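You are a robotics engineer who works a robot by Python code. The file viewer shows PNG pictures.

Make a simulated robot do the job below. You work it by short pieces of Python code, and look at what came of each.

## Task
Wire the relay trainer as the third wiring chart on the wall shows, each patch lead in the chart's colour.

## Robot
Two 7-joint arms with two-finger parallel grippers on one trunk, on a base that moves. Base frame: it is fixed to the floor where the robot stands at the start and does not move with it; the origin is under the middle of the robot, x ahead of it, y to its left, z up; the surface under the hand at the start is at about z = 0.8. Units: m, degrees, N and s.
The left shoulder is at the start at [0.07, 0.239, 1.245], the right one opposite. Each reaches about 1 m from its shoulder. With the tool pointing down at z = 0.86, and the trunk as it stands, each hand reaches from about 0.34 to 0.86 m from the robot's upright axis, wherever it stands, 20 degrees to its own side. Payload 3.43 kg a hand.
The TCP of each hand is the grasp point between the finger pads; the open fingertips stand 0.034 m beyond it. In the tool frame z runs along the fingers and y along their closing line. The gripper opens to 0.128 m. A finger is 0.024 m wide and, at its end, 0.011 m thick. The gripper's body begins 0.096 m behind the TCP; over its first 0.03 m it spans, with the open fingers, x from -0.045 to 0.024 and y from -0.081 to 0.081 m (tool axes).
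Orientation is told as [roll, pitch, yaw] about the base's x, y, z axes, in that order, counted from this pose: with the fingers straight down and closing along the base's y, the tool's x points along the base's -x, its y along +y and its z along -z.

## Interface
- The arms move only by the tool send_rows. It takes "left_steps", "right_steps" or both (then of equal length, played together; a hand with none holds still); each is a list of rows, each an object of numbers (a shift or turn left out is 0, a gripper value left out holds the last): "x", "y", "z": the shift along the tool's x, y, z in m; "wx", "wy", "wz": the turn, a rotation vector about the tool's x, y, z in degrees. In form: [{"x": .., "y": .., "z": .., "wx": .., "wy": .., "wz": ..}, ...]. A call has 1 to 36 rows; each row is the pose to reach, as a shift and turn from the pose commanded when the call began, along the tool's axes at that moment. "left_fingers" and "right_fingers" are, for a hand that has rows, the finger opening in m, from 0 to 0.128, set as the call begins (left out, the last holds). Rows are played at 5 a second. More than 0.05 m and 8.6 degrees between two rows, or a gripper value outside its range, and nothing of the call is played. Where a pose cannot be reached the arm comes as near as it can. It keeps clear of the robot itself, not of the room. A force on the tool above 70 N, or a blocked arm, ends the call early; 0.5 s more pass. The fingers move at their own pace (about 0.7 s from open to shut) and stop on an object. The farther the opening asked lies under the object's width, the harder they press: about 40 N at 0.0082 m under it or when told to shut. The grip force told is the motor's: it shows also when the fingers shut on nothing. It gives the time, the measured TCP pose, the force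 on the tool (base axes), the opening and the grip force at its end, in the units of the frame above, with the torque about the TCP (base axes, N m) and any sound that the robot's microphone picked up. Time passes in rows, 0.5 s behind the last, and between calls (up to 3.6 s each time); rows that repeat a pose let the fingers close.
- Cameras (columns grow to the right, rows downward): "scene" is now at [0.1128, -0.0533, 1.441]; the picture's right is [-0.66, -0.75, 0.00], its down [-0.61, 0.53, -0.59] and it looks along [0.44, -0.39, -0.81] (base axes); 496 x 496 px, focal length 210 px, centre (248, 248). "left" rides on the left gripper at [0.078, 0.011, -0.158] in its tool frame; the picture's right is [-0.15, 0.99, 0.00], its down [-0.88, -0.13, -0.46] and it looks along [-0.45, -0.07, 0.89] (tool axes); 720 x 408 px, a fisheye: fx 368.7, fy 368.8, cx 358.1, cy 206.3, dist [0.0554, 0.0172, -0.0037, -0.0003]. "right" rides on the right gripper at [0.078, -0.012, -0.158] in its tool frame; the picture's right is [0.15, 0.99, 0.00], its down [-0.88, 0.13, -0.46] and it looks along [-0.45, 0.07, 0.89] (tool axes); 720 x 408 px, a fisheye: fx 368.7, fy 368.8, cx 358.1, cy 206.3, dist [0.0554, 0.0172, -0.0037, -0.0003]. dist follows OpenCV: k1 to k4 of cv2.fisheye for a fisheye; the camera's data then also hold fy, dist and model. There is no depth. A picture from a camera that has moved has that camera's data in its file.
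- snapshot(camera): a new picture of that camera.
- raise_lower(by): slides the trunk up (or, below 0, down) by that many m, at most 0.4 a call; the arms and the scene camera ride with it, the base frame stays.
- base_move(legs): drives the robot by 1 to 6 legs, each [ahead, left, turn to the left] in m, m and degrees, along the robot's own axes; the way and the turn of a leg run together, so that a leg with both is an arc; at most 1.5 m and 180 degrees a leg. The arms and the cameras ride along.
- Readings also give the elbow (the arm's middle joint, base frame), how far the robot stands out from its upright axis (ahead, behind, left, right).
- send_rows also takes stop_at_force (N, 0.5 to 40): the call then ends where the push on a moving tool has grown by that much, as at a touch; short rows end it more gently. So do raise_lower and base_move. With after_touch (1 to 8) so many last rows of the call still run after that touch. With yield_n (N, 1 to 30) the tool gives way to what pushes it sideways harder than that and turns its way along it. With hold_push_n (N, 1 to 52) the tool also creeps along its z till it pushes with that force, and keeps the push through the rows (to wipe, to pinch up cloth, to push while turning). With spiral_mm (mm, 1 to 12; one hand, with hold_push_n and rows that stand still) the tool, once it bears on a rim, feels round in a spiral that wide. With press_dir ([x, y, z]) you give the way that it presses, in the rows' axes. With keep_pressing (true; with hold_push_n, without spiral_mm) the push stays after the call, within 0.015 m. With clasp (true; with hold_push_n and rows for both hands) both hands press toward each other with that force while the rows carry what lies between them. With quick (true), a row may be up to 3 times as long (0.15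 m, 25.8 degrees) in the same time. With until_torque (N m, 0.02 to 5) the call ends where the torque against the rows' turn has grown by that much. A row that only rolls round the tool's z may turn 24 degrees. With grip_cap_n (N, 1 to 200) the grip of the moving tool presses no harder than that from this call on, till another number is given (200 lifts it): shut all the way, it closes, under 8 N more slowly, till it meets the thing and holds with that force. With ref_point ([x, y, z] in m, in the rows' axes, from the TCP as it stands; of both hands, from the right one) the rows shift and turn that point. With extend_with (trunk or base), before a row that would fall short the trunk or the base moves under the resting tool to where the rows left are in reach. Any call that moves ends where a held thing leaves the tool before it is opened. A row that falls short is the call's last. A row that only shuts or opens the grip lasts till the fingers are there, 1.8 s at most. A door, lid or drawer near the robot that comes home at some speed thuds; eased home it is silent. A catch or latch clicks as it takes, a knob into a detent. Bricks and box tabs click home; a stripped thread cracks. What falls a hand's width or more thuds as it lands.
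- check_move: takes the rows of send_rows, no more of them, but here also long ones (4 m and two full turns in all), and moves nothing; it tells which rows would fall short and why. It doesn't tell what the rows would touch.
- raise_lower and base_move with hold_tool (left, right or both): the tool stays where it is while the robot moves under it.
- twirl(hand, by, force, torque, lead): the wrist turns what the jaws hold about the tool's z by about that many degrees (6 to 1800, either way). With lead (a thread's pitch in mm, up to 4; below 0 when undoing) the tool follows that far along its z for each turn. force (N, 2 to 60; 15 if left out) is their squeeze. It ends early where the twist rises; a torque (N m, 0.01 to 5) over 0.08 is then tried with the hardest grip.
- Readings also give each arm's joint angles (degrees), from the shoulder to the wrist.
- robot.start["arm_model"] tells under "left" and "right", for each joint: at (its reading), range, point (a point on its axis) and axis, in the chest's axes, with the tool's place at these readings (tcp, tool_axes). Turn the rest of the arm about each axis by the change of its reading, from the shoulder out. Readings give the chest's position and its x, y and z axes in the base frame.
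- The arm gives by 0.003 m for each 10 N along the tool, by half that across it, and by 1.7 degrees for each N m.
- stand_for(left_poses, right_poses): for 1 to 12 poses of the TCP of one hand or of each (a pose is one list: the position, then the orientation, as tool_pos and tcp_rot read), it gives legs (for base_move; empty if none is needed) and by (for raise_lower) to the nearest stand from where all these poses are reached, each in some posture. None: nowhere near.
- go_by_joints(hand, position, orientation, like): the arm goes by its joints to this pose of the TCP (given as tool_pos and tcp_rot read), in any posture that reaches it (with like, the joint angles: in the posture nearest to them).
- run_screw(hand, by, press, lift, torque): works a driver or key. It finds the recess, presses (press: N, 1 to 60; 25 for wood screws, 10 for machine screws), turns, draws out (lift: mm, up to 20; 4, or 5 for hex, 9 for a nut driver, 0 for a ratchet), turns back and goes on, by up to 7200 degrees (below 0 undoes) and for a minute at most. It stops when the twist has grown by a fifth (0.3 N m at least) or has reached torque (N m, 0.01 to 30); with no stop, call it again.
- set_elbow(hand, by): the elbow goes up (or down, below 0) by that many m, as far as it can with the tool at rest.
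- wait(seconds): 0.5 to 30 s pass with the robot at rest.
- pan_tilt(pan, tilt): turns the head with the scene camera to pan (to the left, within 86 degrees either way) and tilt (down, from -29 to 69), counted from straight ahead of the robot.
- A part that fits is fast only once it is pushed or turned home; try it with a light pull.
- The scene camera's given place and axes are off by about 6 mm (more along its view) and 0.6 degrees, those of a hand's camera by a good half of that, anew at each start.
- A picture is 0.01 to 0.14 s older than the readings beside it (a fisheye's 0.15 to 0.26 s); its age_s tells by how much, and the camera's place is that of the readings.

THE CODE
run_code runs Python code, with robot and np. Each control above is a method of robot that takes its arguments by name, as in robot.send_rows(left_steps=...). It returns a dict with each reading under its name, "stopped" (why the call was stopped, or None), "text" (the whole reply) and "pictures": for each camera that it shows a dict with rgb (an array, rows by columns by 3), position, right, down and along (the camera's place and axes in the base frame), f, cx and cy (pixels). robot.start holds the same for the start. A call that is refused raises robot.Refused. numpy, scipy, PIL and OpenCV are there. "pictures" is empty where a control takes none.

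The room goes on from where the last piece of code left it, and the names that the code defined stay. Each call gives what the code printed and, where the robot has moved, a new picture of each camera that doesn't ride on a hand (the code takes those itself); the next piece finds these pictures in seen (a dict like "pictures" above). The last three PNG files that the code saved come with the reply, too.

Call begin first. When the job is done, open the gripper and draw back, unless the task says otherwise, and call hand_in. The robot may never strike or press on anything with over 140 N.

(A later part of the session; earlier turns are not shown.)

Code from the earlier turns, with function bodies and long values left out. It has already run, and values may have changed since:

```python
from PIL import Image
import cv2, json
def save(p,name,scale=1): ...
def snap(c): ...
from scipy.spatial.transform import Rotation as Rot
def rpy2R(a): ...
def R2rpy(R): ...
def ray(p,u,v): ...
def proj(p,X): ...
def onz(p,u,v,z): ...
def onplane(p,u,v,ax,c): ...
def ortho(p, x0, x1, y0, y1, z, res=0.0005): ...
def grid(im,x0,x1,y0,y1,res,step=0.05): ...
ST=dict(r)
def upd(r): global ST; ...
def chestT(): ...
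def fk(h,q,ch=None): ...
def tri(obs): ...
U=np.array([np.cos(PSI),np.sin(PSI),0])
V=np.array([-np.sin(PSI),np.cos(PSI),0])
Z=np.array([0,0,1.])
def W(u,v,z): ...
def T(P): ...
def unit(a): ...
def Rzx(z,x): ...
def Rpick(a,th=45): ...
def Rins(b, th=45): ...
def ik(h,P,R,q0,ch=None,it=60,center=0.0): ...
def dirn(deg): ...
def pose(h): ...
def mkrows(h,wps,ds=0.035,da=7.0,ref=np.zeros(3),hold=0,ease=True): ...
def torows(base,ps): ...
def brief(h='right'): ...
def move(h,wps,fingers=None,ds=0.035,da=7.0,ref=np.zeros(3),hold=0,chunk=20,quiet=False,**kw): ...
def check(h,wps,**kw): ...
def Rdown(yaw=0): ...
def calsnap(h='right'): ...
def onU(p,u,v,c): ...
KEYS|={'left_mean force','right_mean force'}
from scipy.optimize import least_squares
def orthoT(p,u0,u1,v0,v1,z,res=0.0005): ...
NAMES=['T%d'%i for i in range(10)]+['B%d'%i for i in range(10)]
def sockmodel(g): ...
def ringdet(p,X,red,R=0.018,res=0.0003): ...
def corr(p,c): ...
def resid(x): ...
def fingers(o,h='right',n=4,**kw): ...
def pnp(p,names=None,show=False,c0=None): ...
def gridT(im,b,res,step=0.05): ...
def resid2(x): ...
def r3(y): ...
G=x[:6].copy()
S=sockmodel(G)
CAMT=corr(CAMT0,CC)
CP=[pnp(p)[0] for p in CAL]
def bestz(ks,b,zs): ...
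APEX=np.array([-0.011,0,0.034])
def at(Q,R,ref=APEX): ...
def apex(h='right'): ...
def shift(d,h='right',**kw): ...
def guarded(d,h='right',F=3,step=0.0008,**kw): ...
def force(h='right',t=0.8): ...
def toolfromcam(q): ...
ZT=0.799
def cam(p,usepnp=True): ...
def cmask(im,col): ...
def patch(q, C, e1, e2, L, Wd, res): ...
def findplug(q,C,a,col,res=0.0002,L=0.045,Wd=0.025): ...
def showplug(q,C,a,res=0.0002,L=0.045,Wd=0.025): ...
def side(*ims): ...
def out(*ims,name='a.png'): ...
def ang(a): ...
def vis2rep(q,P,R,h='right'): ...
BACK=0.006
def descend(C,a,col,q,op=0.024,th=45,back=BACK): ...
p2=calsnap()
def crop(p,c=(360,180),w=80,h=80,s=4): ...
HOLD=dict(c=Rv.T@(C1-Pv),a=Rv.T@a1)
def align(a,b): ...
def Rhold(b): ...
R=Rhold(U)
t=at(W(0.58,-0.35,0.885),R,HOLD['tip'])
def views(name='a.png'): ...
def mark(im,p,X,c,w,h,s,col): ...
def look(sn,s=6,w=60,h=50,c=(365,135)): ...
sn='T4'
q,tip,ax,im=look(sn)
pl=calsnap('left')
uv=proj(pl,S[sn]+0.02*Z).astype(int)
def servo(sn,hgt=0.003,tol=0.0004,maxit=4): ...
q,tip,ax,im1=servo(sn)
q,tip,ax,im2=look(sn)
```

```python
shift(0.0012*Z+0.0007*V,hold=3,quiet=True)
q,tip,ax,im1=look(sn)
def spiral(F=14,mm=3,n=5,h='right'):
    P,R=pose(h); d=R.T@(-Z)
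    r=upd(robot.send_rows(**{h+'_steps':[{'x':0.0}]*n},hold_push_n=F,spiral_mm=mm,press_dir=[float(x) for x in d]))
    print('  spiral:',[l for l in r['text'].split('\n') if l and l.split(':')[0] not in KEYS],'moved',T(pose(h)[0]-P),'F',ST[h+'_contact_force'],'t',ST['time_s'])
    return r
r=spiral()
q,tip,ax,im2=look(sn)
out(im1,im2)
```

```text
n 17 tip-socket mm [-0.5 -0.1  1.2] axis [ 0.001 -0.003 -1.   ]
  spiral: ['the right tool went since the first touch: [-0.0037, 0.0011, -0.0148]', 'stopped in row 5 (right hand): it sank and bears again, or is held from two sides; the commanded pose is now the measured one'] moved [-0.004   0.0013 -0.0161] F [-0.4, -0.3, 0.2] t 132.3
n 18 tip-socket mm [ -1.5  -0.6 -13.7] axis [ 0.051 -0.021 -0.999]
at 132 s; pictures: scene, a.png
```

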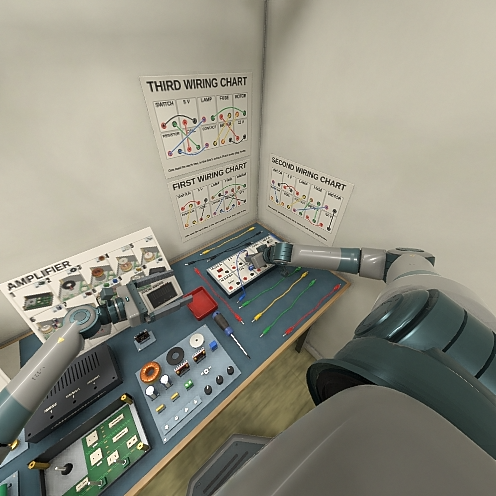

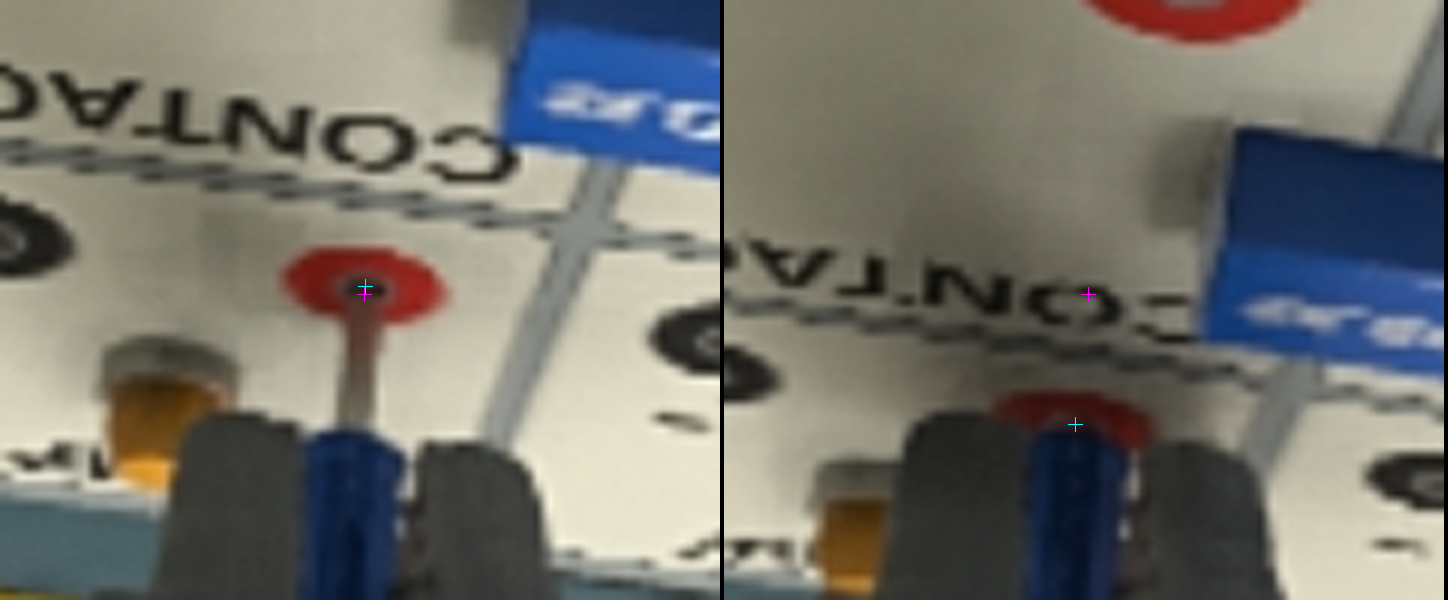

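```python
def FT(t=0.6):
    f=force(t=t); return T(f).round(1)
def straighten(q,sn):
    Pv,Rv=toolfromcam(q); A=align(unit(Rv@HOLD['a']),-Z); piv=S[sn]
    t=vis2rep(q,piv+A@(Pv-piv),A@Rv); move('right',t,da=1.0,hold=2,quiet=True)
straighten(q,sn); print(FT()); q,tip,ax,im1=look(sn)
for i in range(7):
    shift(-0.001*Z,hold=1,quiet=True); f=FT(); print(f,[l for l in ST['text'].split('\n') if l.split(':')[0] not in KEYS]); q,tip,ax,im2=look(sn)
    if f[2]>16: break
out(im1,im2)
```

```text
[-0.7  1.2 -1.4]
n 18 tip-socket mm [ -1.8  -0.5 -13.5] axis [-0.002 -0.002 -1.   ]
[-1.4  1.   0.1] []
n 18 tip-socket mm [ -1.8  -0.6 -13.5] axis [-0.001 -0.001 -1.   ]
[-1.4  1.1  2.9] []
n 18 tip-socket mm [ -1.7  -0.5 -13.6] axis [ 0.002 -0.001 -1.   ]
[-1.9  0.9  5. ] []
n 18 tip-socket mm [ -1.7  -0.6 -13.6] axis [ 0.004 -0.001 -1.   ]
[-1.5  0.9  6.4] []
n 18 tip-socket mm [ -1.7  -0.6 -13.6] axis [ 0.006 -0.002 -1.   ]
[-2.4  1.   8.6] []
n 18 tip-socket mm [ -1.7  -0.6 -13.6] axis [ 0.008 -0.002 -1.   ]
[-2.6  0.7  8.7] []
n 18 tip-socket mm [ -1.6  -0.6 -14.4] axis [ 0.008 -0.002 -1.   ]
  >> ['heard: snap']
[-2.5  1.4  8.9] []
n 18 tip-socket mm [ -1.7  -0.6 -15.3] axis [ 0.008 -0.002 -1.   ]
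at 142 s; pictures: scene, a.png
```

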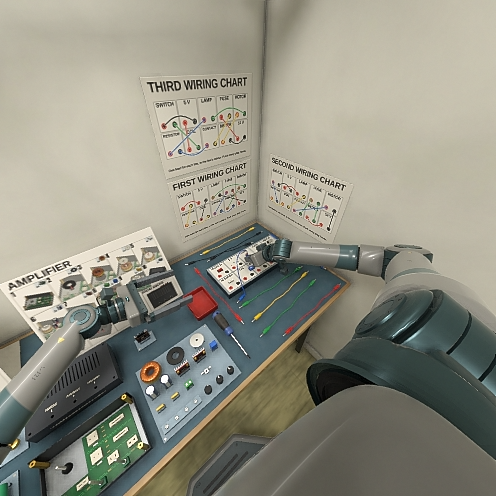

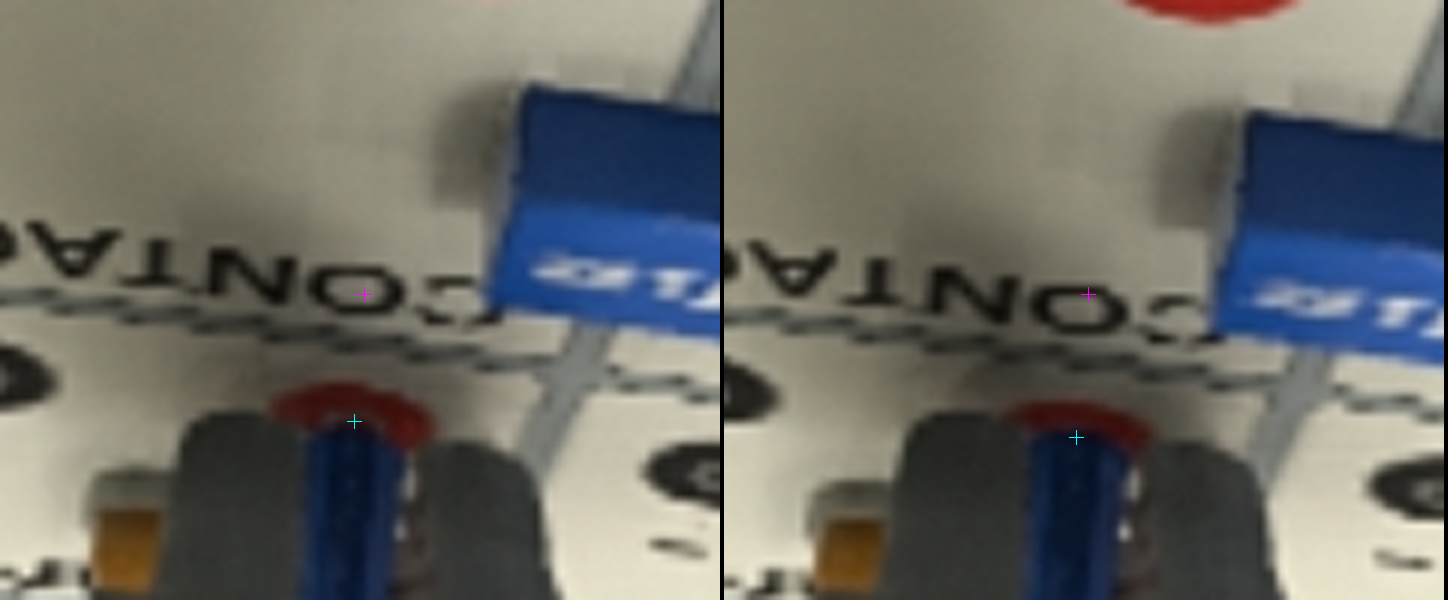

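```python
for i in range(7):
    shift(-0.001*Z,hold=1,quiet=True); f=FT(); print(f,[l for l in ST['text'].split('\n') if l.split(':')[0] not in KEYS]); q,tip,ax,im2=look(sn)
    if f[2]>15: break
shift(0.001*f[2]/2.0*Z,hold=2,quiet=True); print(FT()); q,tip,ax,im1=look(sn)
out(im2,im1)
```

```text
[-2.2  0.8  8.6] []
n 18 tip-socket mm [ -1.7  -0.6 -16.1] axis [ 0.008 -0.002 -1.   ]
[-3.2  0.8  9.6] []
n 18 tip-socket mm [ -1.6  -0.6 -16.5] axis [ 0.01  -0.003 -1.   ]
[-3.7  0.9 12. ] []
n 18 tip-socket mm [ -1.6  -0.6 -16.6] axis [ 0.012 -0.003 -1.   ]
[-3.7  0.5 13.8] []
n 18 tip-socket mm [ -1.6  -0.6 -16.5] axis [ 0.013 -0.003 -1.   ]
[-4.6  0.1 15.4] []
n 18 tip-socket mm [ -1.5  -0.6 -16.6] axis [ 0.015 -0.004 -1.   ]
[-0.2  0.7  1.2]
n 18 tip-socket mm [ -1.6  -0.6 -16.5] axis [ 0.002 -0.002 -1.   ]
at 149 s; pictures: scene, a.png
```

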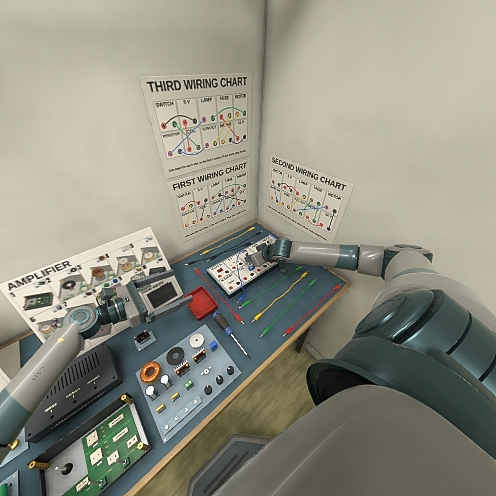

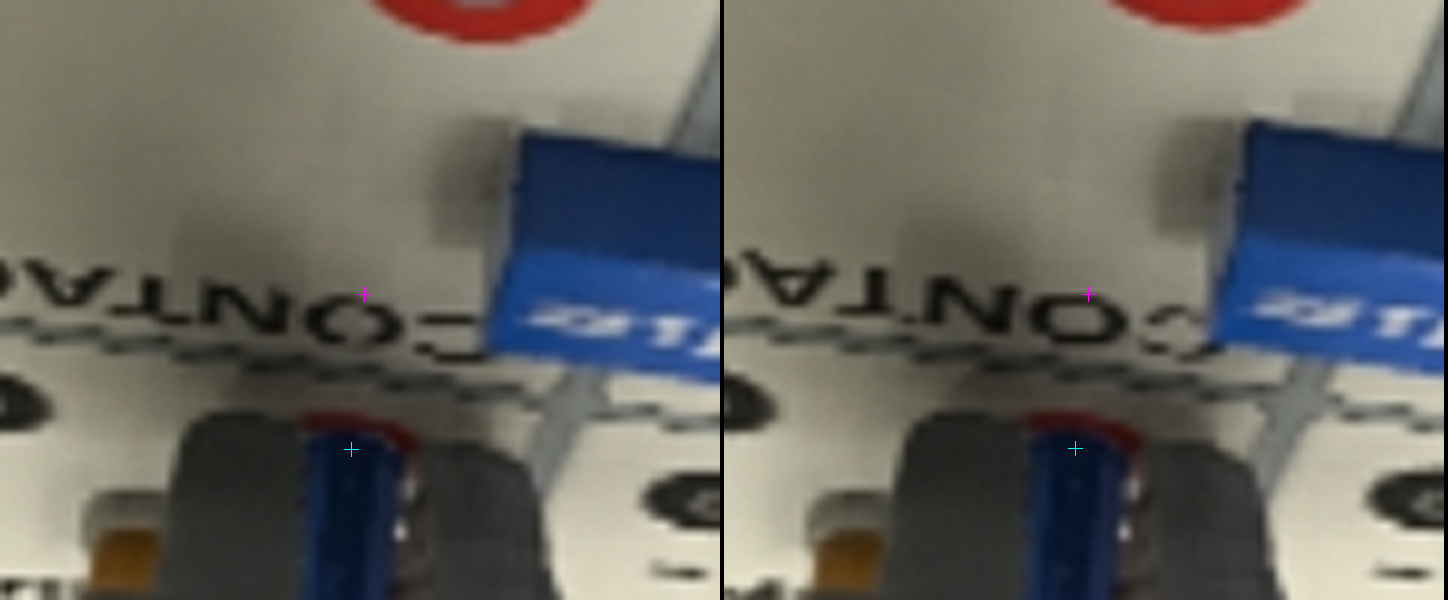

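```python
DONE={'T4':'blue'}
def release(op=0.022):
    fingers(op,n=4); P,R=pose('right'); b=unit(np.r_[R[:2,2],0])
    move('right',[(P-0.02*b+0.012*Z,R),(P-0.07*b+0.07*Z,R)],ds=0.015,hold=2,quiet=True)
release()
p,pl,sc=views()
```

```text
at 152 s; pictures: scene, a.png
```

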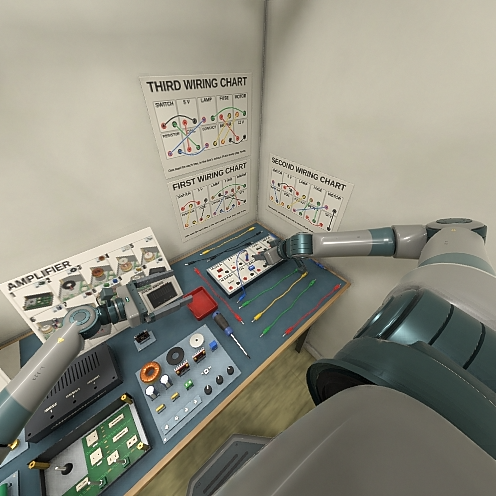

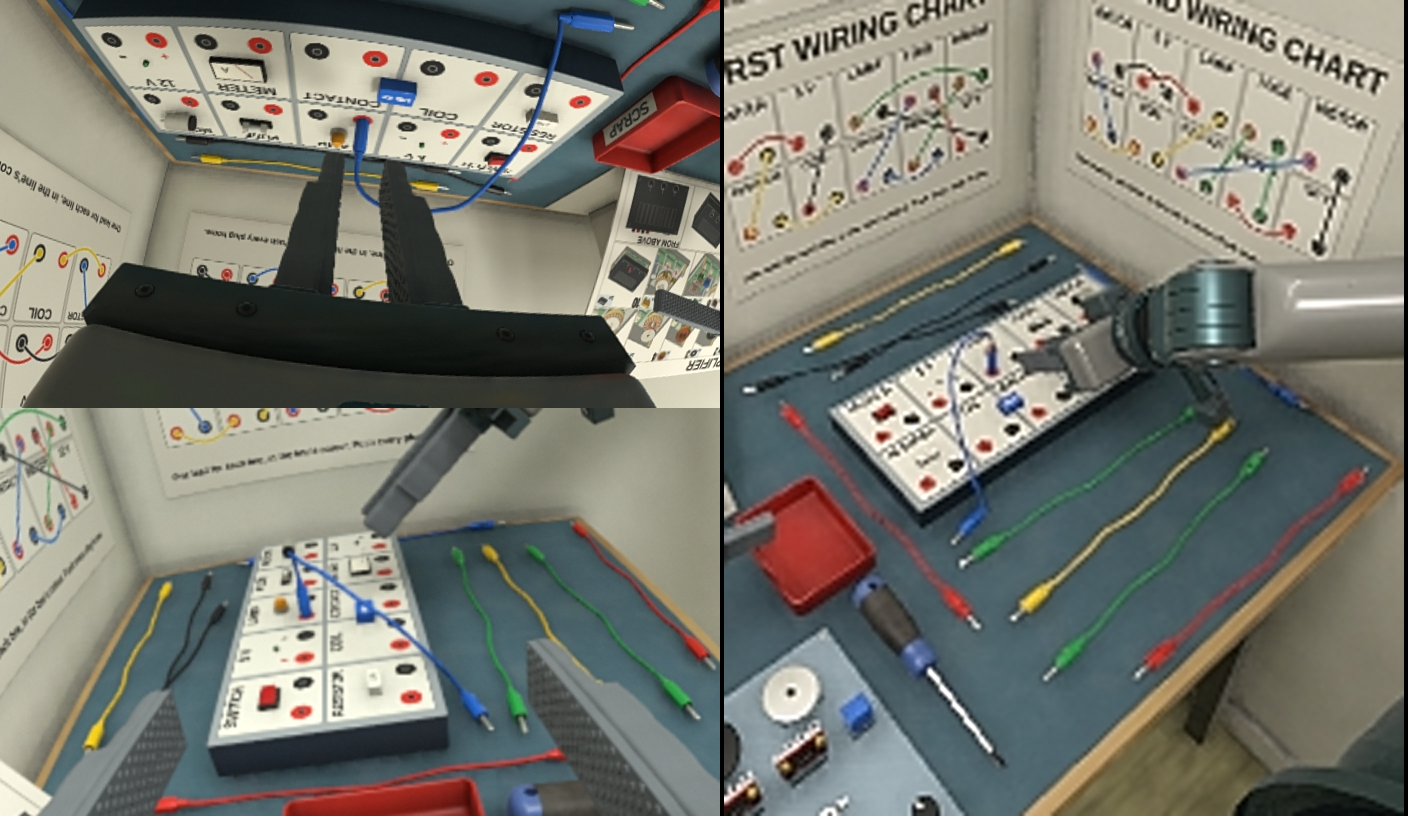

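```python
ZP=0.8035
def lookplug(C,a,col,th=45,via=[],hgt=0.05,op=0.045):
    ts=list(via)+[at(C+(hgt+0.04)*Z-0.02*a,Rpick(a,th)),at(C+hgt*Z-0.02*a,Rpick(a,th))]
    c=check('right',ts)
    if c!='every row is in reach': print(c); return None
    if not move('right',ts,fingers=op,hold=3): return None
    p=calsnap(); q,n=cam(p); C,a,info=findplug(q,C,a,col); print('look',n,T(C),round(ang(a),1),np.round(info,4) if info else None,'out',ST['stands out'][3])
    return q,C,a,info
q0,_=cam(p); print(T(onz(q0,593,22,ZP)),T(onz(q0,632,26,ZP)))
C=onz(q0,593,22,ZP); a=unit(onz(q0,632,26,ZP)-C)
q,C,a,info=lookplug(C,a,'blue',via=[at(W(0.55,-0.28,0.97),Rins(U,50))])
out(q['rgb'],showplug(q,C,a))
```

```text
[ 0.5386 -0.1815  0.8035] [ 0.5304 -0.1542  0.8035]
right tcp [ 0.5496 -0.2181  0.8865] z [-0.2   0.68 -0.71] x [-0.2   0.68  0.71] F [-0.1, -0.3, 0.6] op 0.0446 0.1 q [ 31  50 -30  73 100 -96  79] elb [ 0.26 -0.37  1.09] stop None
look 0 [ 0.5376 -0.1813  0.8035] 103.4 [0.0314 0.0118] out 0.646
at 158 s; pictures: scene, a.png
```

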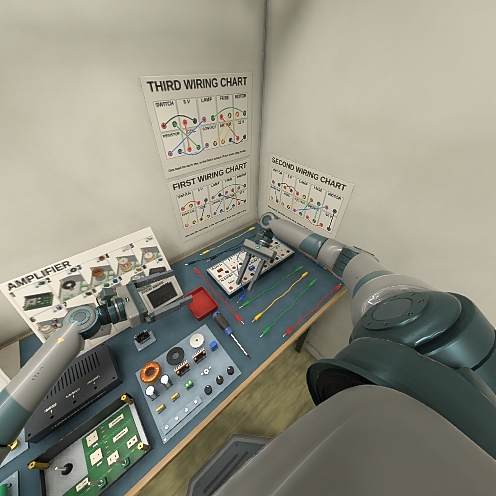

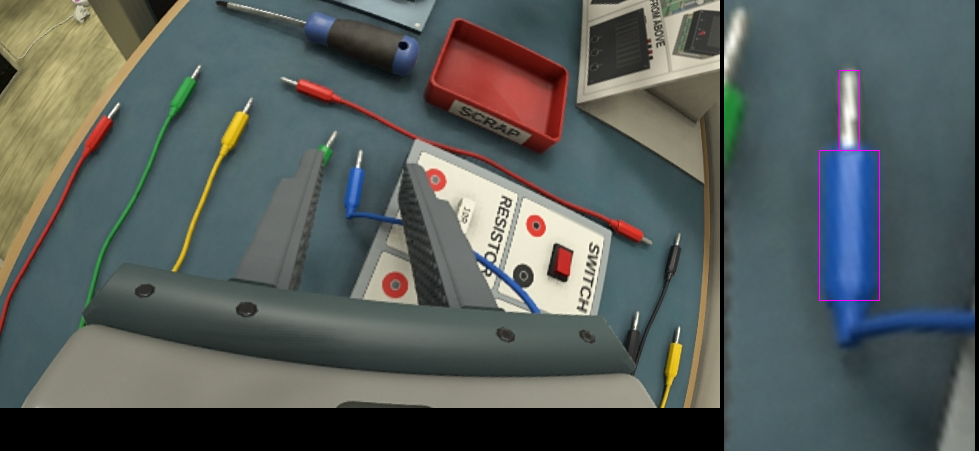

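```python
# finger profile from the 0.03 opening picture (camera-side face x=+0.012)
for X,Y in [(290,99),(232,100),(208,183),(174,184),(60,485),(459,124),(515,135),(545,230),(582,238),(700,555)]:
    print((X,Y),onplane(CAMT,240+(X+.5)/3-.5,120+(Y+.5)/3-.5,0,0.0115))
b=(0.54,0.76,-0.56,-0.12); res=0.0004
Image.fromarray(gridT(orthoT(CP[3],*b,G[2],res),b,res,0.02)).save('a.png')
```

```text
(290, 99) [ 0.0115 -0.0158  0.032 ]
(232, 100) [ 0.0115 -0.026   0.0274]
(208, 183) [ 0.0115 -0.0256 -0.0096]
(174, 184) [ 0.0115 -0.0305 -0.0115]
(60, 485) [ 0.0115 -0.0309 -0.0808]
(459, 124) [0.0115 0.0155 0.0314]
(515, 135) [0.0115 0.0259 0.0299]
(545, 230) [ 0.0115  0.0254 -0.01  ]
(582, 238) [ 0.0115  0.031  -0.011 ]
(700, 555) [ 0.0115  0.0309 -0.0807]
at 158 s; pictures: a.png
```

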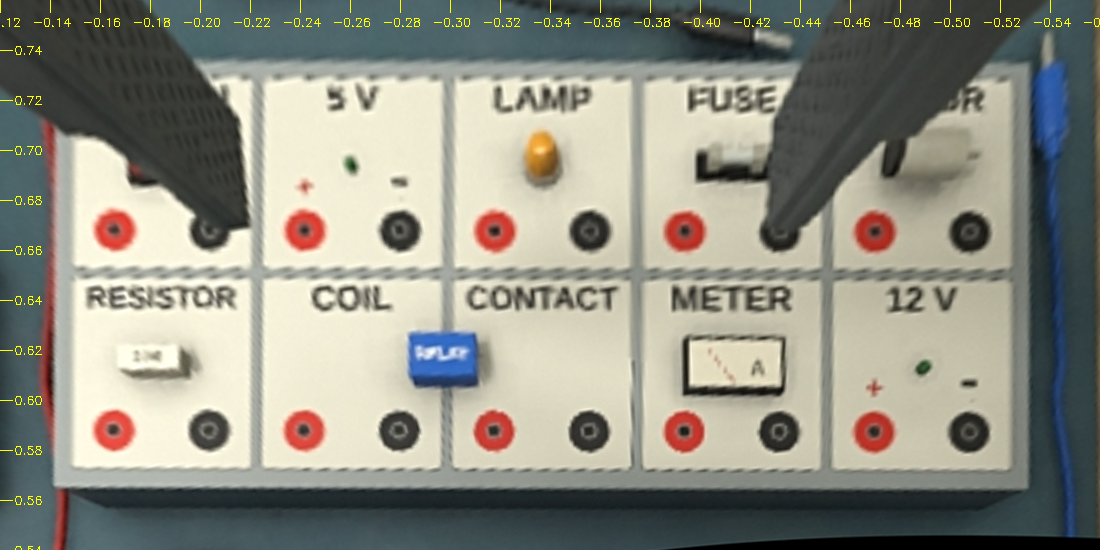

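```python
def boxpts(lo,hi,d=0.004):
    ax=[np.linspace(l,h,max(2,int(np.ceil((h-l)/d))+1)) for l,h in zip(lo,hi)]
    g=np.stack(np.meshgrid(*ax,indexing='ij'),-1).reshape(-1,3)
    on=((np.isclose(g,lo))|(np.isclose(g,hi))).any(1); return g[on]
def grippts(op):
    o=op/2; f=[]
    for s in (1,-1):
        a=np.vstack([boxpts([-.012,o,-.011],[.012,o+.011,.034],.003),boxpts([-.012,o,-.096],[.012,o+.016,-.011])]); a[:,1]*=s; f.append(a)
    body=np.vstack([boxpts([-.045,-.081,-.126],[.024,.081,-.096],.006),boxpts([-.045,-.07,-.15],[.03,.07,-.126],.01),boxpts([-.045,-.045,-.28],[.045,.045,-.15],.012)])
    camp=boxpts([.04,-.035,-.2],[.105,.012,-.15],.008)
    return {'finger':np.vstack(f),'body':body,'cam':camp}
def sdbox(P,lo,hi):
    lo=np.array(lo);hi=np.array(hi); d=np.abs(P-(lo+hi)/2)-(hi-lo)/2
    return np.linalg.norm(np.maximum(d,0),axis=1)+np.minimum(d.max(1),0)
BOX={'trainer':([.565,-.531,.7],[.735,-.142,.8321]),'resistor':([.608,-.2,.8],[.622,-.168,.842]),'relay':([.604,-.312,.8],[.626,-.284,.852]),'meter':([.602,-.434,.8],[.626,-.392,.843]),
 'switch':([.685,-.2,.8],[.708,-.168,.846]),'lamp':([.684,-.345,.8],[.702,-.328,.852]),'fuse':([.686,-.43,.8],[.702,-.396,.845]),'motor':([.682,-.51,.8],[.704,-.468,.853]),
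 'tray':([.55,-.082,.7],[.68,.02,.828]),'driver':([.33,-.068,.7],[.54,-.025,.83]),'sidewall':([-1,-1,0],[2,-.607,3]),'backwall':([.918,-1,0],[2,1,3]),'poster':([.7,-.02,.7],[.92,.5,1.1]),'parts':([.32,.005,.7],[.54,.3,.84])}
def clear(P,R,op,skip=(),top=3):
    res=[]
    for part,pts in grippts(op).items():
        X=T(P+pts@R.T)
        for k,(lo,hi) in BOX.items():
            if k not in skip: res.append((sdbox(X,lo,hi).min(),part,k))
        for k in DONE:
            if k in skip: continue
            s=T(S[k]); dr=np.hypot(X[:,0]-s[0],X[:,1]-s[1])-0.006; dz=X[:,2]-(s[2]+0.038)
            res.append(((np.hypot(np.maximum(dr,0),np.maximum(dz,0))+np.minimum(np.maximum(dr,dz),0)).min(),part,k))
        if part!='finger': res.append((X[:,2].min()-ZT,part,'table'))
    res.sort(); return [(round(float(d)*1e3,1),a,b) for d,a,b in res[:top]]
def grasp_pose(C,a,ag=None,th=45,z=None,back=BACK,off=0.0):
    ag=a if ag is None else ag
    Q=C-back*a+off*np.cross(Z,ag); Q=np.r_[Q[:2],ZT if z is None else z]; return at(Q,Rpick(ag,th))
for g in (103,95,90,87):
    print(g,clear(*grasp_pose(C,a,dirn(g)),0.022))
ag=dirn(88)
def descend(C,a,col,q,ag=None,op=0.024,th=45,off=0.0,z=0.016):
    t=vis2rep(q,*grasp_pose(C,a,ag,th,ZT+z,off=off))
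    if not move('right',t,fingers=op,hold=3,ds=0.015,quiet=True): return None
    p=calsnap(); q,n=cam(p); C2,a2,info=findplug(q,C,a,col)
    Pv,Rv=toolfromcam(q)
    print('relook',n,T(C2),round(ang(a2),1),np.round(info,4) if info else None,'apex-want mm',(T(Pv+Rv@APEX-(C2-BACK*a2))*1e3).round(1))
    return q,C2,a2,info
q,C,a,info=descend(C,a,'blue',q,ag,op=0.023,off=0.001)
out(q['rgb'],showplug(q,C,a))
```

```text
103 [(-2.2, 'finger', 'trainer'), (14.9, 'body', 'relay'), (25.7, 'body', 'T4')]
95 [(-2.0, 'finger', 'trainer'), (14.9, 'body', 'relay'), (33.4, 'body', 'T4')]
90 [(-0.9, 'finger', 'trainer'), (14.9, 'body', 'relay'), (34.8, 'body', 'trainer')]
87 [(0.8, 'finger', 'trainer'), (14.9, 'body', 'relay'), (34.8, 'body', 'trainer')]
  plug not found
relook 4 [ 0.5362 -0.1739  0.8035] 83.3 [0.0165 0.0091] apex-want mm [ 6.3 -8.9 17.9]
at 159 s; pictures: scene, a.png
```

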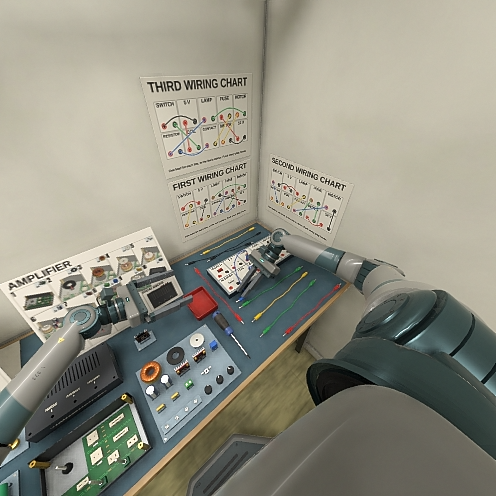

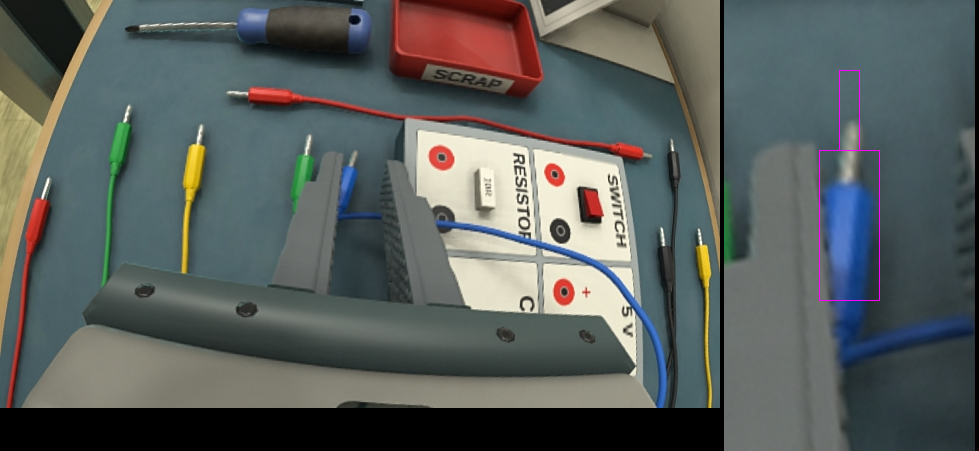

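```python
def byhand(q,tipuv,backuv,z=None):
    z=ZP if z is None else z
    t=onz(q,*tipuv,z); b=onz(q,*backuv,z); a=unit(t-b); print('len',np.linalg.norm(t-b).round(4)); return t-0.031*a,a
C,a=byhand(q,(354.5,150.5),(341,217)); print(T(C),ang(a))
q,C,a,info=descend(C,a,'blue',q,op=0.028,z=0.014)
print(clear(*grasp_pose(C,a),0.028))
out(q['rgb'],showplug(q,C,a))
```

```text
len 0.0463
[ 0.5352 -0.1847  0.8035] 83.59768204491517
relook 4 [ 0.5338 -0.1845  0.8035] 73.8 [0.0324 0.0115] apex-want mm [-0.5  0.8  6.1]
[(4.3, 'finger', 'trainer'), (32.6, 'body', 'relay'), (34.8, 'body', 'trainer')]
at 160 s; pictures: scene, a.png
```

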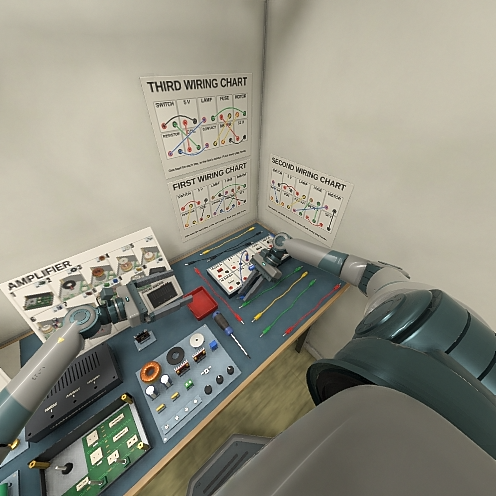

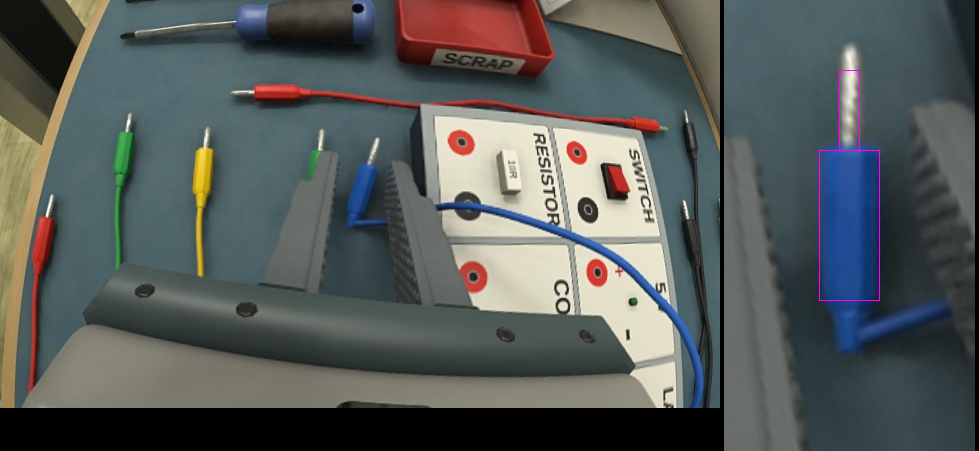

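```python
P,R=pose('right'); ah=unit(np.r_[R[:2,2],0])
shift(-0.002*ah,fingers=0.022,hold=2,quiet=True)
r=guarded(-0.005*Z,F=3,step=0.0007)
pa=calsnap(); qa,n=cam(pa); Pv,Rv=toolfromcam(qa); print(n,'apex vis',T(Pv+Rv@APEX))
fingers(0.0,n=10,grip_cap_n=6); brief()
pb=calsnap()
out(crop(pa),crop(pb))
```

```text
guarded: ["stopped in row 4 (right hand): the force on the tool changed by as much as was asked; the commanded pose now lies on the row's line, as far along as the tool got"] moved [-0.0002 -0.0007  0.0015] F [-1.0, 1.4, 2.2]
5 apex vis [ 0.5316 -0.1901  0.8103]
right tcp [ 0.5279 -0.2055  0.8424] z [ 0.06  0.7  -0.71] x [0.09 0.7  0.71] F [-0.4, 0.1, 5.5] op 0.0001 27.9 q [ 15  55 -24  84 102 -74  96] elb [ 0.18 -0.4   1.08] stop None
at 165 s; pictures: scene, a.png
```

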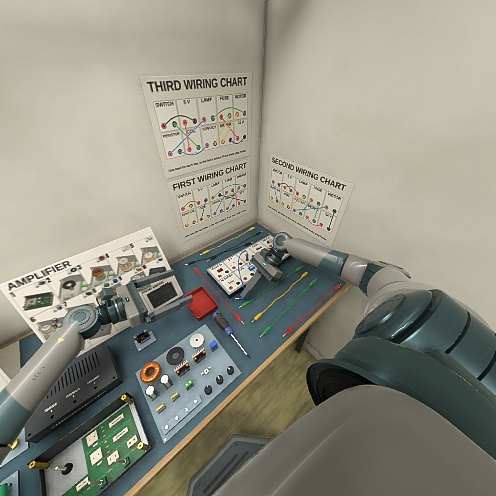

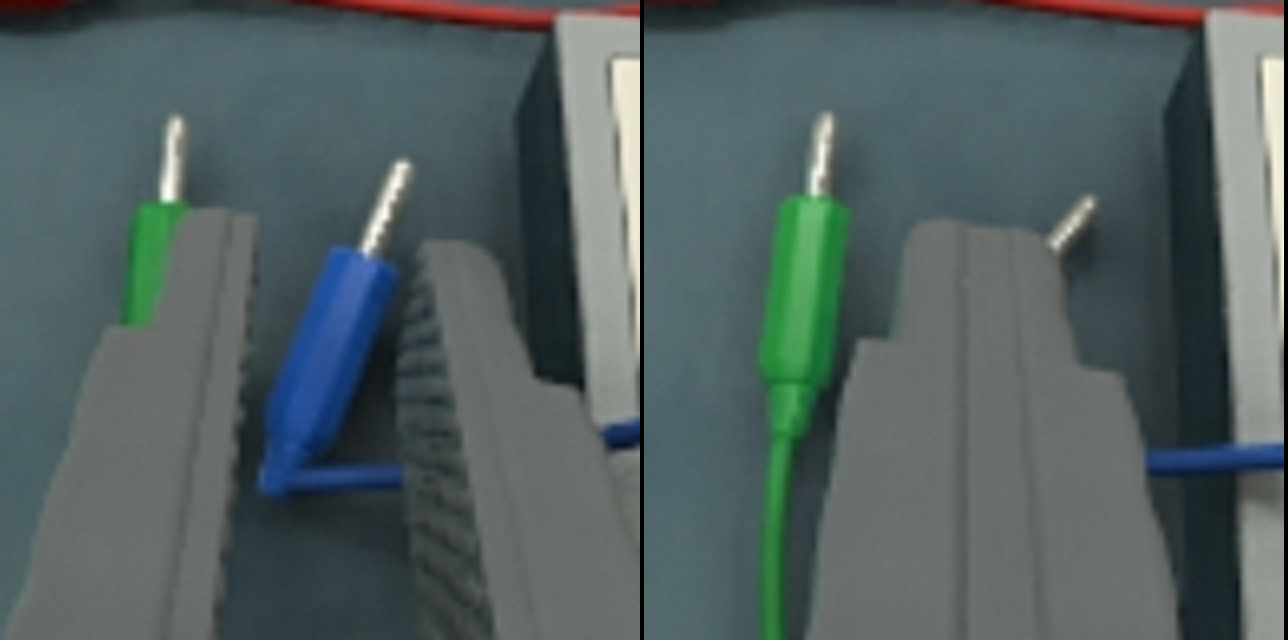

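```python
shift(0.015*Z,ds=0.005,quiet=True)
shift(0.06*Z-0.01*V,fingers=0.06,hold=3,grip_cap_n=200)
p,pl,sc=views()
```

```text
right tcp [ 0.528  -0.2163  0.9171] z [ 0.06  0.7  -0.71] x [0.09 0.71 0.7 ] F [0.5, -0.4, 0.1] op 0.0601 0.0 q [ 16  60 -22  92 105 -76 102] elb [ 0.18 -0.42  1.12] stop None
at 168 s; pictures: scene, a.png
```

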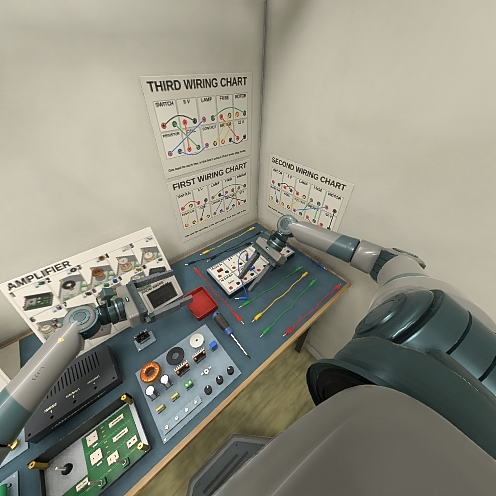

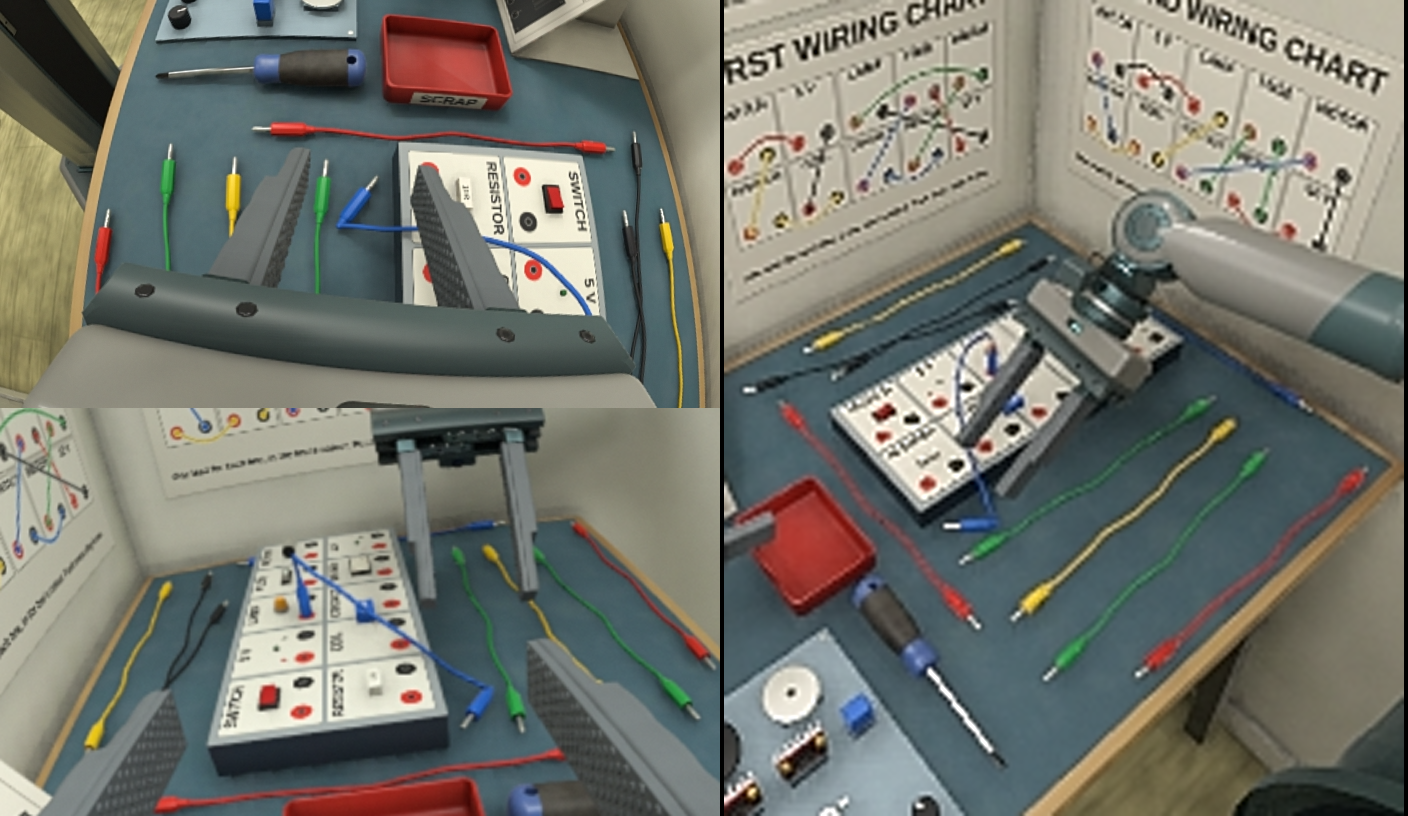

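```python
qr,n=cam(p); print(n)
CCL=np.zeros(6)
def pnpL(pl,c0=None):
    c=CCL.copy() if c0 is None else c0
    for it in range(2):
        q=corr(pl,c); oo=[]
        for nme in NAMES:
            d=ringdet(q,S[nme],True,R=0.02)
            if d is not None: oo.append((nme,d[0]))
        if len(oo)<2: return corr(pl,c),c,0
        f=lambda c: np.r_[np.concatenate([proj(corr(pl,c),S[n])-uv for n,uv in oo])/0.2,(c-CCL)/np.r_[[0.004]*3,[0.008]*3]]
        s=least_squares(f,c,x_scale=0.001,loss='soft_l1',f_scale=1.5); c=s.x
    return corr(pl,c),c,len(oo)
ql,CCL1,nl=pnpL(pl); print(nl,CCL1)
lp=np.array([(489,689),(465,673),(440,657),(400,630),(350,595),(310,566),(290,552)],float); lp=np.c_[140+lp[:,0]/1.6,(lp[:,1]-408)/1.6]
from scipy.spatial import cKDTree
dense=np.vstack([np.linspace(lp[i],lp[i+1],40) for i in range(len(lp)-1)]); tr=cKDTree(dense)
for uv in [(340,226),(370,228),(400,229),(490,240),(530,250),(570,279),(588,310)]:
    X=qr['position']+np.linspace(0.1,0.35,500)[:,None]*ray(qr,*uv); d,_=tr.query(proj(ql,X)); print(uv,T(X[d.argmin()]),round(d.min(),1))
Rc,pc=chestT()
for dz in (0,0.1):
  ch=(Rc,pc+dz*Z); print('trunk +',dz)
  for (u,v) in [(0.47,-0.17),(0.43,-0.32),(0.43,-0.48)]:
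    row=[]
    for g in (120,140,160,180,-160,-140,-120):
        P,R=at(W(u,v,ZT),Rpick(dirn(g))); best=(-1,None)
        for seed in ([30,55,-50,85,100,-80,70],[50,55,-80,85,60,-100,-30],[60,45,-95,70,100,-100,20]):
            q_,e,m=ik('right',P,R,seed,ch,center=0.5,it=40)
            if e<1e-3 and m>best[0]: best=(m,q_)
        row.append('%d:%d'%(g,best[0]))
    print((u,v),row)
```

```text
0
9 [-0.0019 -0.0015 -0.0013  0.0003  0.0021 -0.0026]
(340, 226) [ 0.5218 -0.2023  0.8031] 0.3
(370, 228) [ 0.5434 -0.2076  0.8205] 0.0
(400, 229) [ 0.5628 -0.2118  0.8365] 0.2
(490, 240) [ 0.6112 -0.2278  0.8774] 0.3
(530, 250) [ 0.63   -0.237   0.8921] 0.2
(570, 279) [ 0.6485 -0.2561  0.9033] 0.2
(588, 310) [ 0.6584 -0.2746  0.9047] 0.1
trunk + 0
(0.47, -0.17) ['120:32', '140:24', '160:19', '180:17', '-160:16', '-140:15', '-120:15']
(0.43, -0.32) ['120:24', '140:19', '160:16', '180:16', '-160:16', '-140:15', '-120:14']
(0.43, -0.48) ['120:-1', '140:-1', '160:-1', '180:13', '-160:17', '-140:19', '-120:20']
trunk + 0.1
(0.47, -0.17) ['120:32', '140:25', '160:21', '180:19', '-160:18', '-140:18', '-120:17']
(0.43, -0.32) ['120:22', '140:19', '160:18', '180:19', '-160:20', '-140:21', '-120:19']
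(0.43, -0.48) ['120:-1', '140:-1', '160:-1', '180:-1', '-160:23', '-140:26', '-120:27']
at 168 s; pictures: none, as the robot has not moved
```

```python
def findpin(p,c,a,res=0.0001):
    q=dict(CAMT); q['rgb']=p['rgb']; a=unit(a); e2=np.array([0,1.,0]); c=np.array(c,float); c[1]=0
    im,A,B=patch(q,c+0.023*a,a,e2,0.02,0.006,res); g=im.astype(float).min(-1)
    core=np.abs(B[0])<0.003; prof=cv2.blur(g,(15,3))[:,core].max(1); s=A[:,0]+0.023
    hi=np.percentile(prof,80); lo=np.median(prof[:30]); m=prof>(hi+lo)/2
    nl,lab=cv2.connectedComponents(m.astype(np.uint8)[:,None]); lab=lab[:,0]
    i=np.argmax([(lab==k).sum() for k in range(1,nl)])+1; ss=s[lab==i]
    rows=(s<ss.max()-0.003)&(s>ss.min()+0.003); w=np.clip(g[rows].mean(0)-(hi+lo)/2*0.9,0,None)
    return ss.min(),ss.max(),float((w*B[0]).sum()/w.sum())
print('first grasp pin',findpin(p2,HOLD['c'],HOLD['a']))
C=W(0.435,-0.175,ZP); a=dirn(93)
q,C,a,info=lookplug(C,a,'yellow')
q,C,a,info=descend(C,a,'yellow',q)
print(clear(*grasp_pose(C,a),0.024))
out(q['rgb'],showplug(q,C,a))
```

```text
first grasp pin (np.float64(0.015899999999999997), np.float64(0.0311), 0.00016572979100749915)
right tcp [ 0.4366 -0.2104  0.8846] z [-0.04  0.71 -0.71] x [-0.03  0.71  0.71] F [0.0, -0.2, -0.2] op 0.0451 0.1 q [  1  66 -19 100 109 -72  92] elb [ 0.12 -0.44  1.14] stop None
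look 4 [ 0.4352 -0.1763  0.8035] 93.7 [0.0308 0.0114] out 0.707
relook 3 [ 0.4351 -0.1762  0.8035] 93.8 [0.0304 0.0114] apex-want mm [ 0.8 -0.9 11.9]
[(53.8, 'body', 'trainer'), (67.9, 'body', 'table'), (81.4, 'body', 'relay')]
at 171 s; pictures: scene, a.png
```

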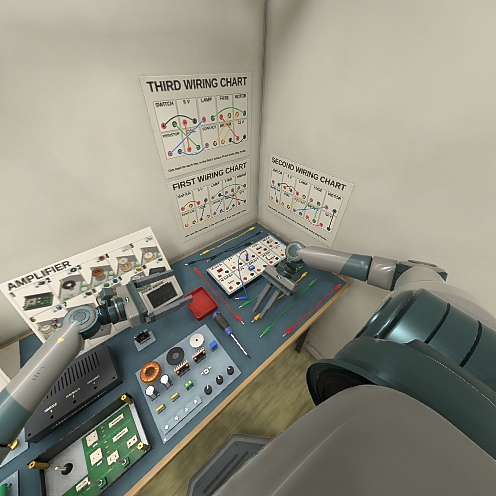

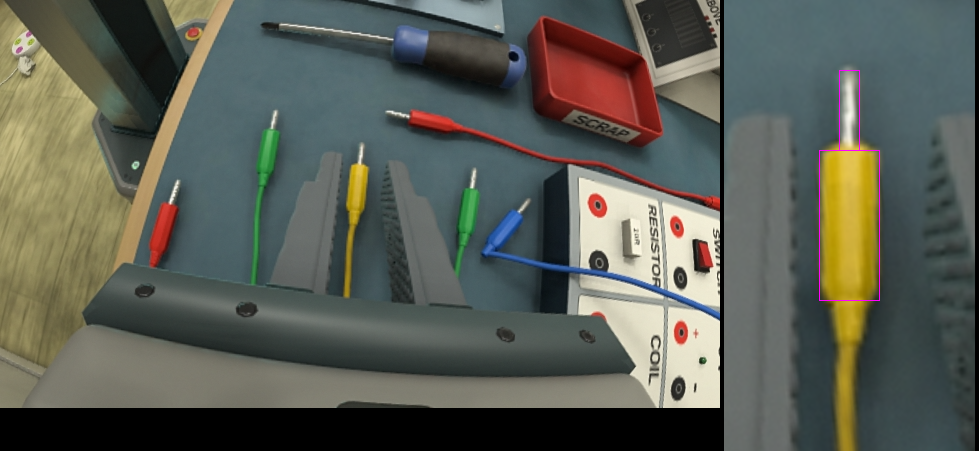

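```python
def extras(): return [l for l in ST['text'].split('\n') if l and l.split(':')[0] not in KEYS]
def touchdown(q,C,a,off=0.0,back=BACK,step=0.0007):
    Pv,Rv=toolfromcam(q); d=(C-back*a)+off*np.cross(Z,a)-(Pv+Rv@APEX); h=-d[2]+ (ZP-0.8007); d[2]=0
    if np.linalg.norm(d)>0.0004: shift(d,hold=1,quiet=True)
    r=guarded(-(h+0.005)*Z,F=2.5,step=step); force(t=0.5)
    p=calsnap(); q,n=cam(p); Pv,Rv=toolfromcam(q); print('  touch: n',n,'apex vis',T(Pv+Rv@APEX),'rep',T(apex()))
    return q,n
def sethold(p,hgt=0.0022,back=BACK,show=True):
    global HOLD
    P,R=p['tool']; up=R.T@Z; up[1]=0; up=unit(up); a=np.array([up[2],0,-up[0]]); a=a*np.sign(a[2])
    c=APEX+hgt*up+back*a
    s0,s1,y=findpin(p,c,a); c=c+(s1-0.0311)*a
    HOLD=dict(c=c,a=a,tip=c+0.031*a+np.array([0,y,0]))
    print('  hold: pin %.1f..%.1f y %.1f'%(s0*1e3,s1*1e3,y*1e3),'c',c,'a',a,'op',ST['right_opening'])
    cc=(360,175); im=crop(p,cc,50,60,5); mark(im,CAMT,HOLD['tip'],cc,50,60,5,(255,0,255)); mark(im,CAMT,c-0.023*a,cc,50,60,5,(255,0,255))
    return im
def grab(q,C,a,**kw):
    q,n=touchdown(q,C,a,**kw)
    fingers(0.0,n=6); p=calsnap(); im=sethold(p); return im
im=grab(q,C,a)
shift(0.02*Z,ds=0.008,quiet=True); shift(0.05*Z-0.03*V,ds=0.02,hold=2)
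p=calsnap(); print(findpin(p,HOLD['c'],HOLD['a']))
out(im,p['rgb'])
```

```text
guarded: ["stopped in row 25 (right hand): the force on the tool changed by as much as was asked; the commanded pose now lies on the row's line, as far along as the tool got"] moved [ 0.0003  0.001  -0.0138] F [0.1, 0.4, 1.2]
  touch: n 3 apex vis [ 0.4361 -0.1825  0.8002] rep [ 0.4351 -0.1815  0.8009]
  hold: pin 17.0..31.9 y 0.1 c [-0.0046  0.      0.0372] a [ 0.7083 -0.      0.7059] op 0.0095
right tcp [ 0.4363 -0.2281  0.9032] z [-0.05  0.7  -0.71] x [-0.05  0.71  0.71] F [0.0, -0.2, -0.7] op 0.0095 40.4 q [  1  68 -17  99 111 -74  89] elb [ 0.12 -0.45  1.15] stop None
(np.float64(0.0162), np.float64(0.0312), 0.0001111608797850142)
at 182 s; pictures: scene, a.png
```

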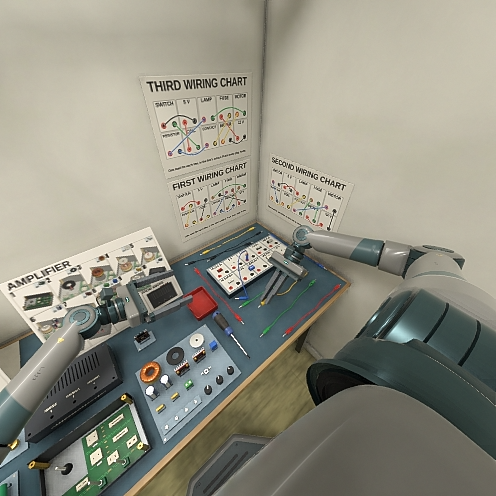

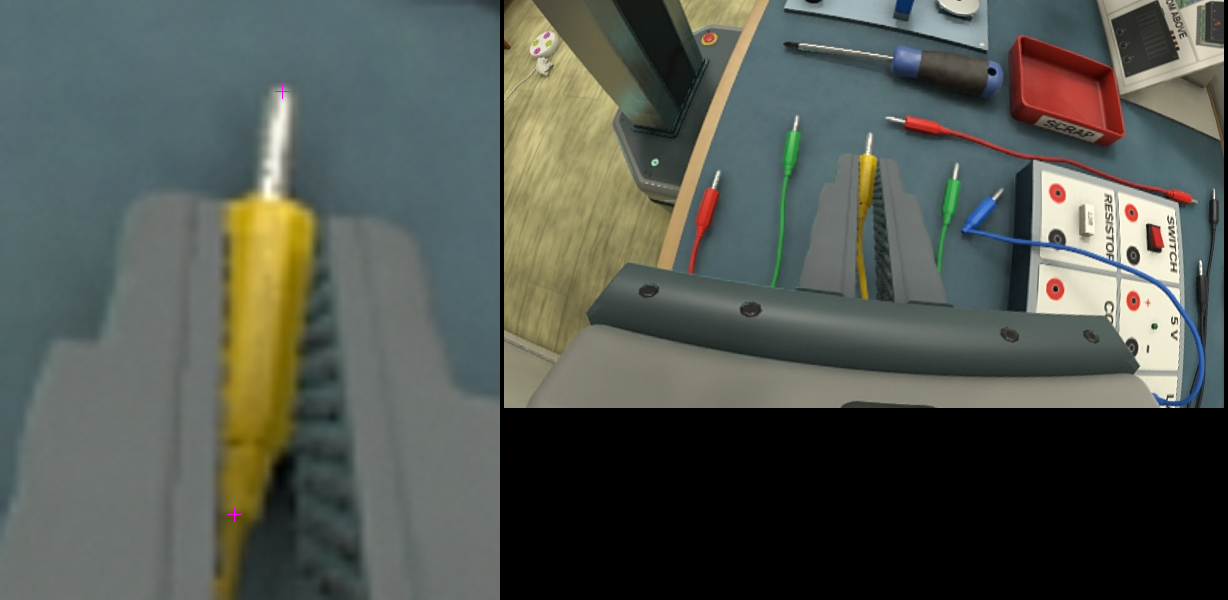

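```python
R=Rhold(U)
t=at(W(0.52,-0.33,0.885),R,HOLD['tip'])
print(check('right',t,ref=HOLD['c']))
move('right',t,ref=HOLD['c'],hold=3,da=6)
p,pl,sc=views()
```

```text
every row is in reach
right tcp [ 0.4883 -0.329   0.9389] z [ 0.71 -0.01 -0.71] x [-0.71  0.   -0.71] F [-0.2, 0.0, -0.5] op 0.0095 40.0 q [-16  94 -30 126  -2 -34  95] elb [ 0.12 -0.49  1.33] stop None
at 187 s; pictures: scene, a.png
```

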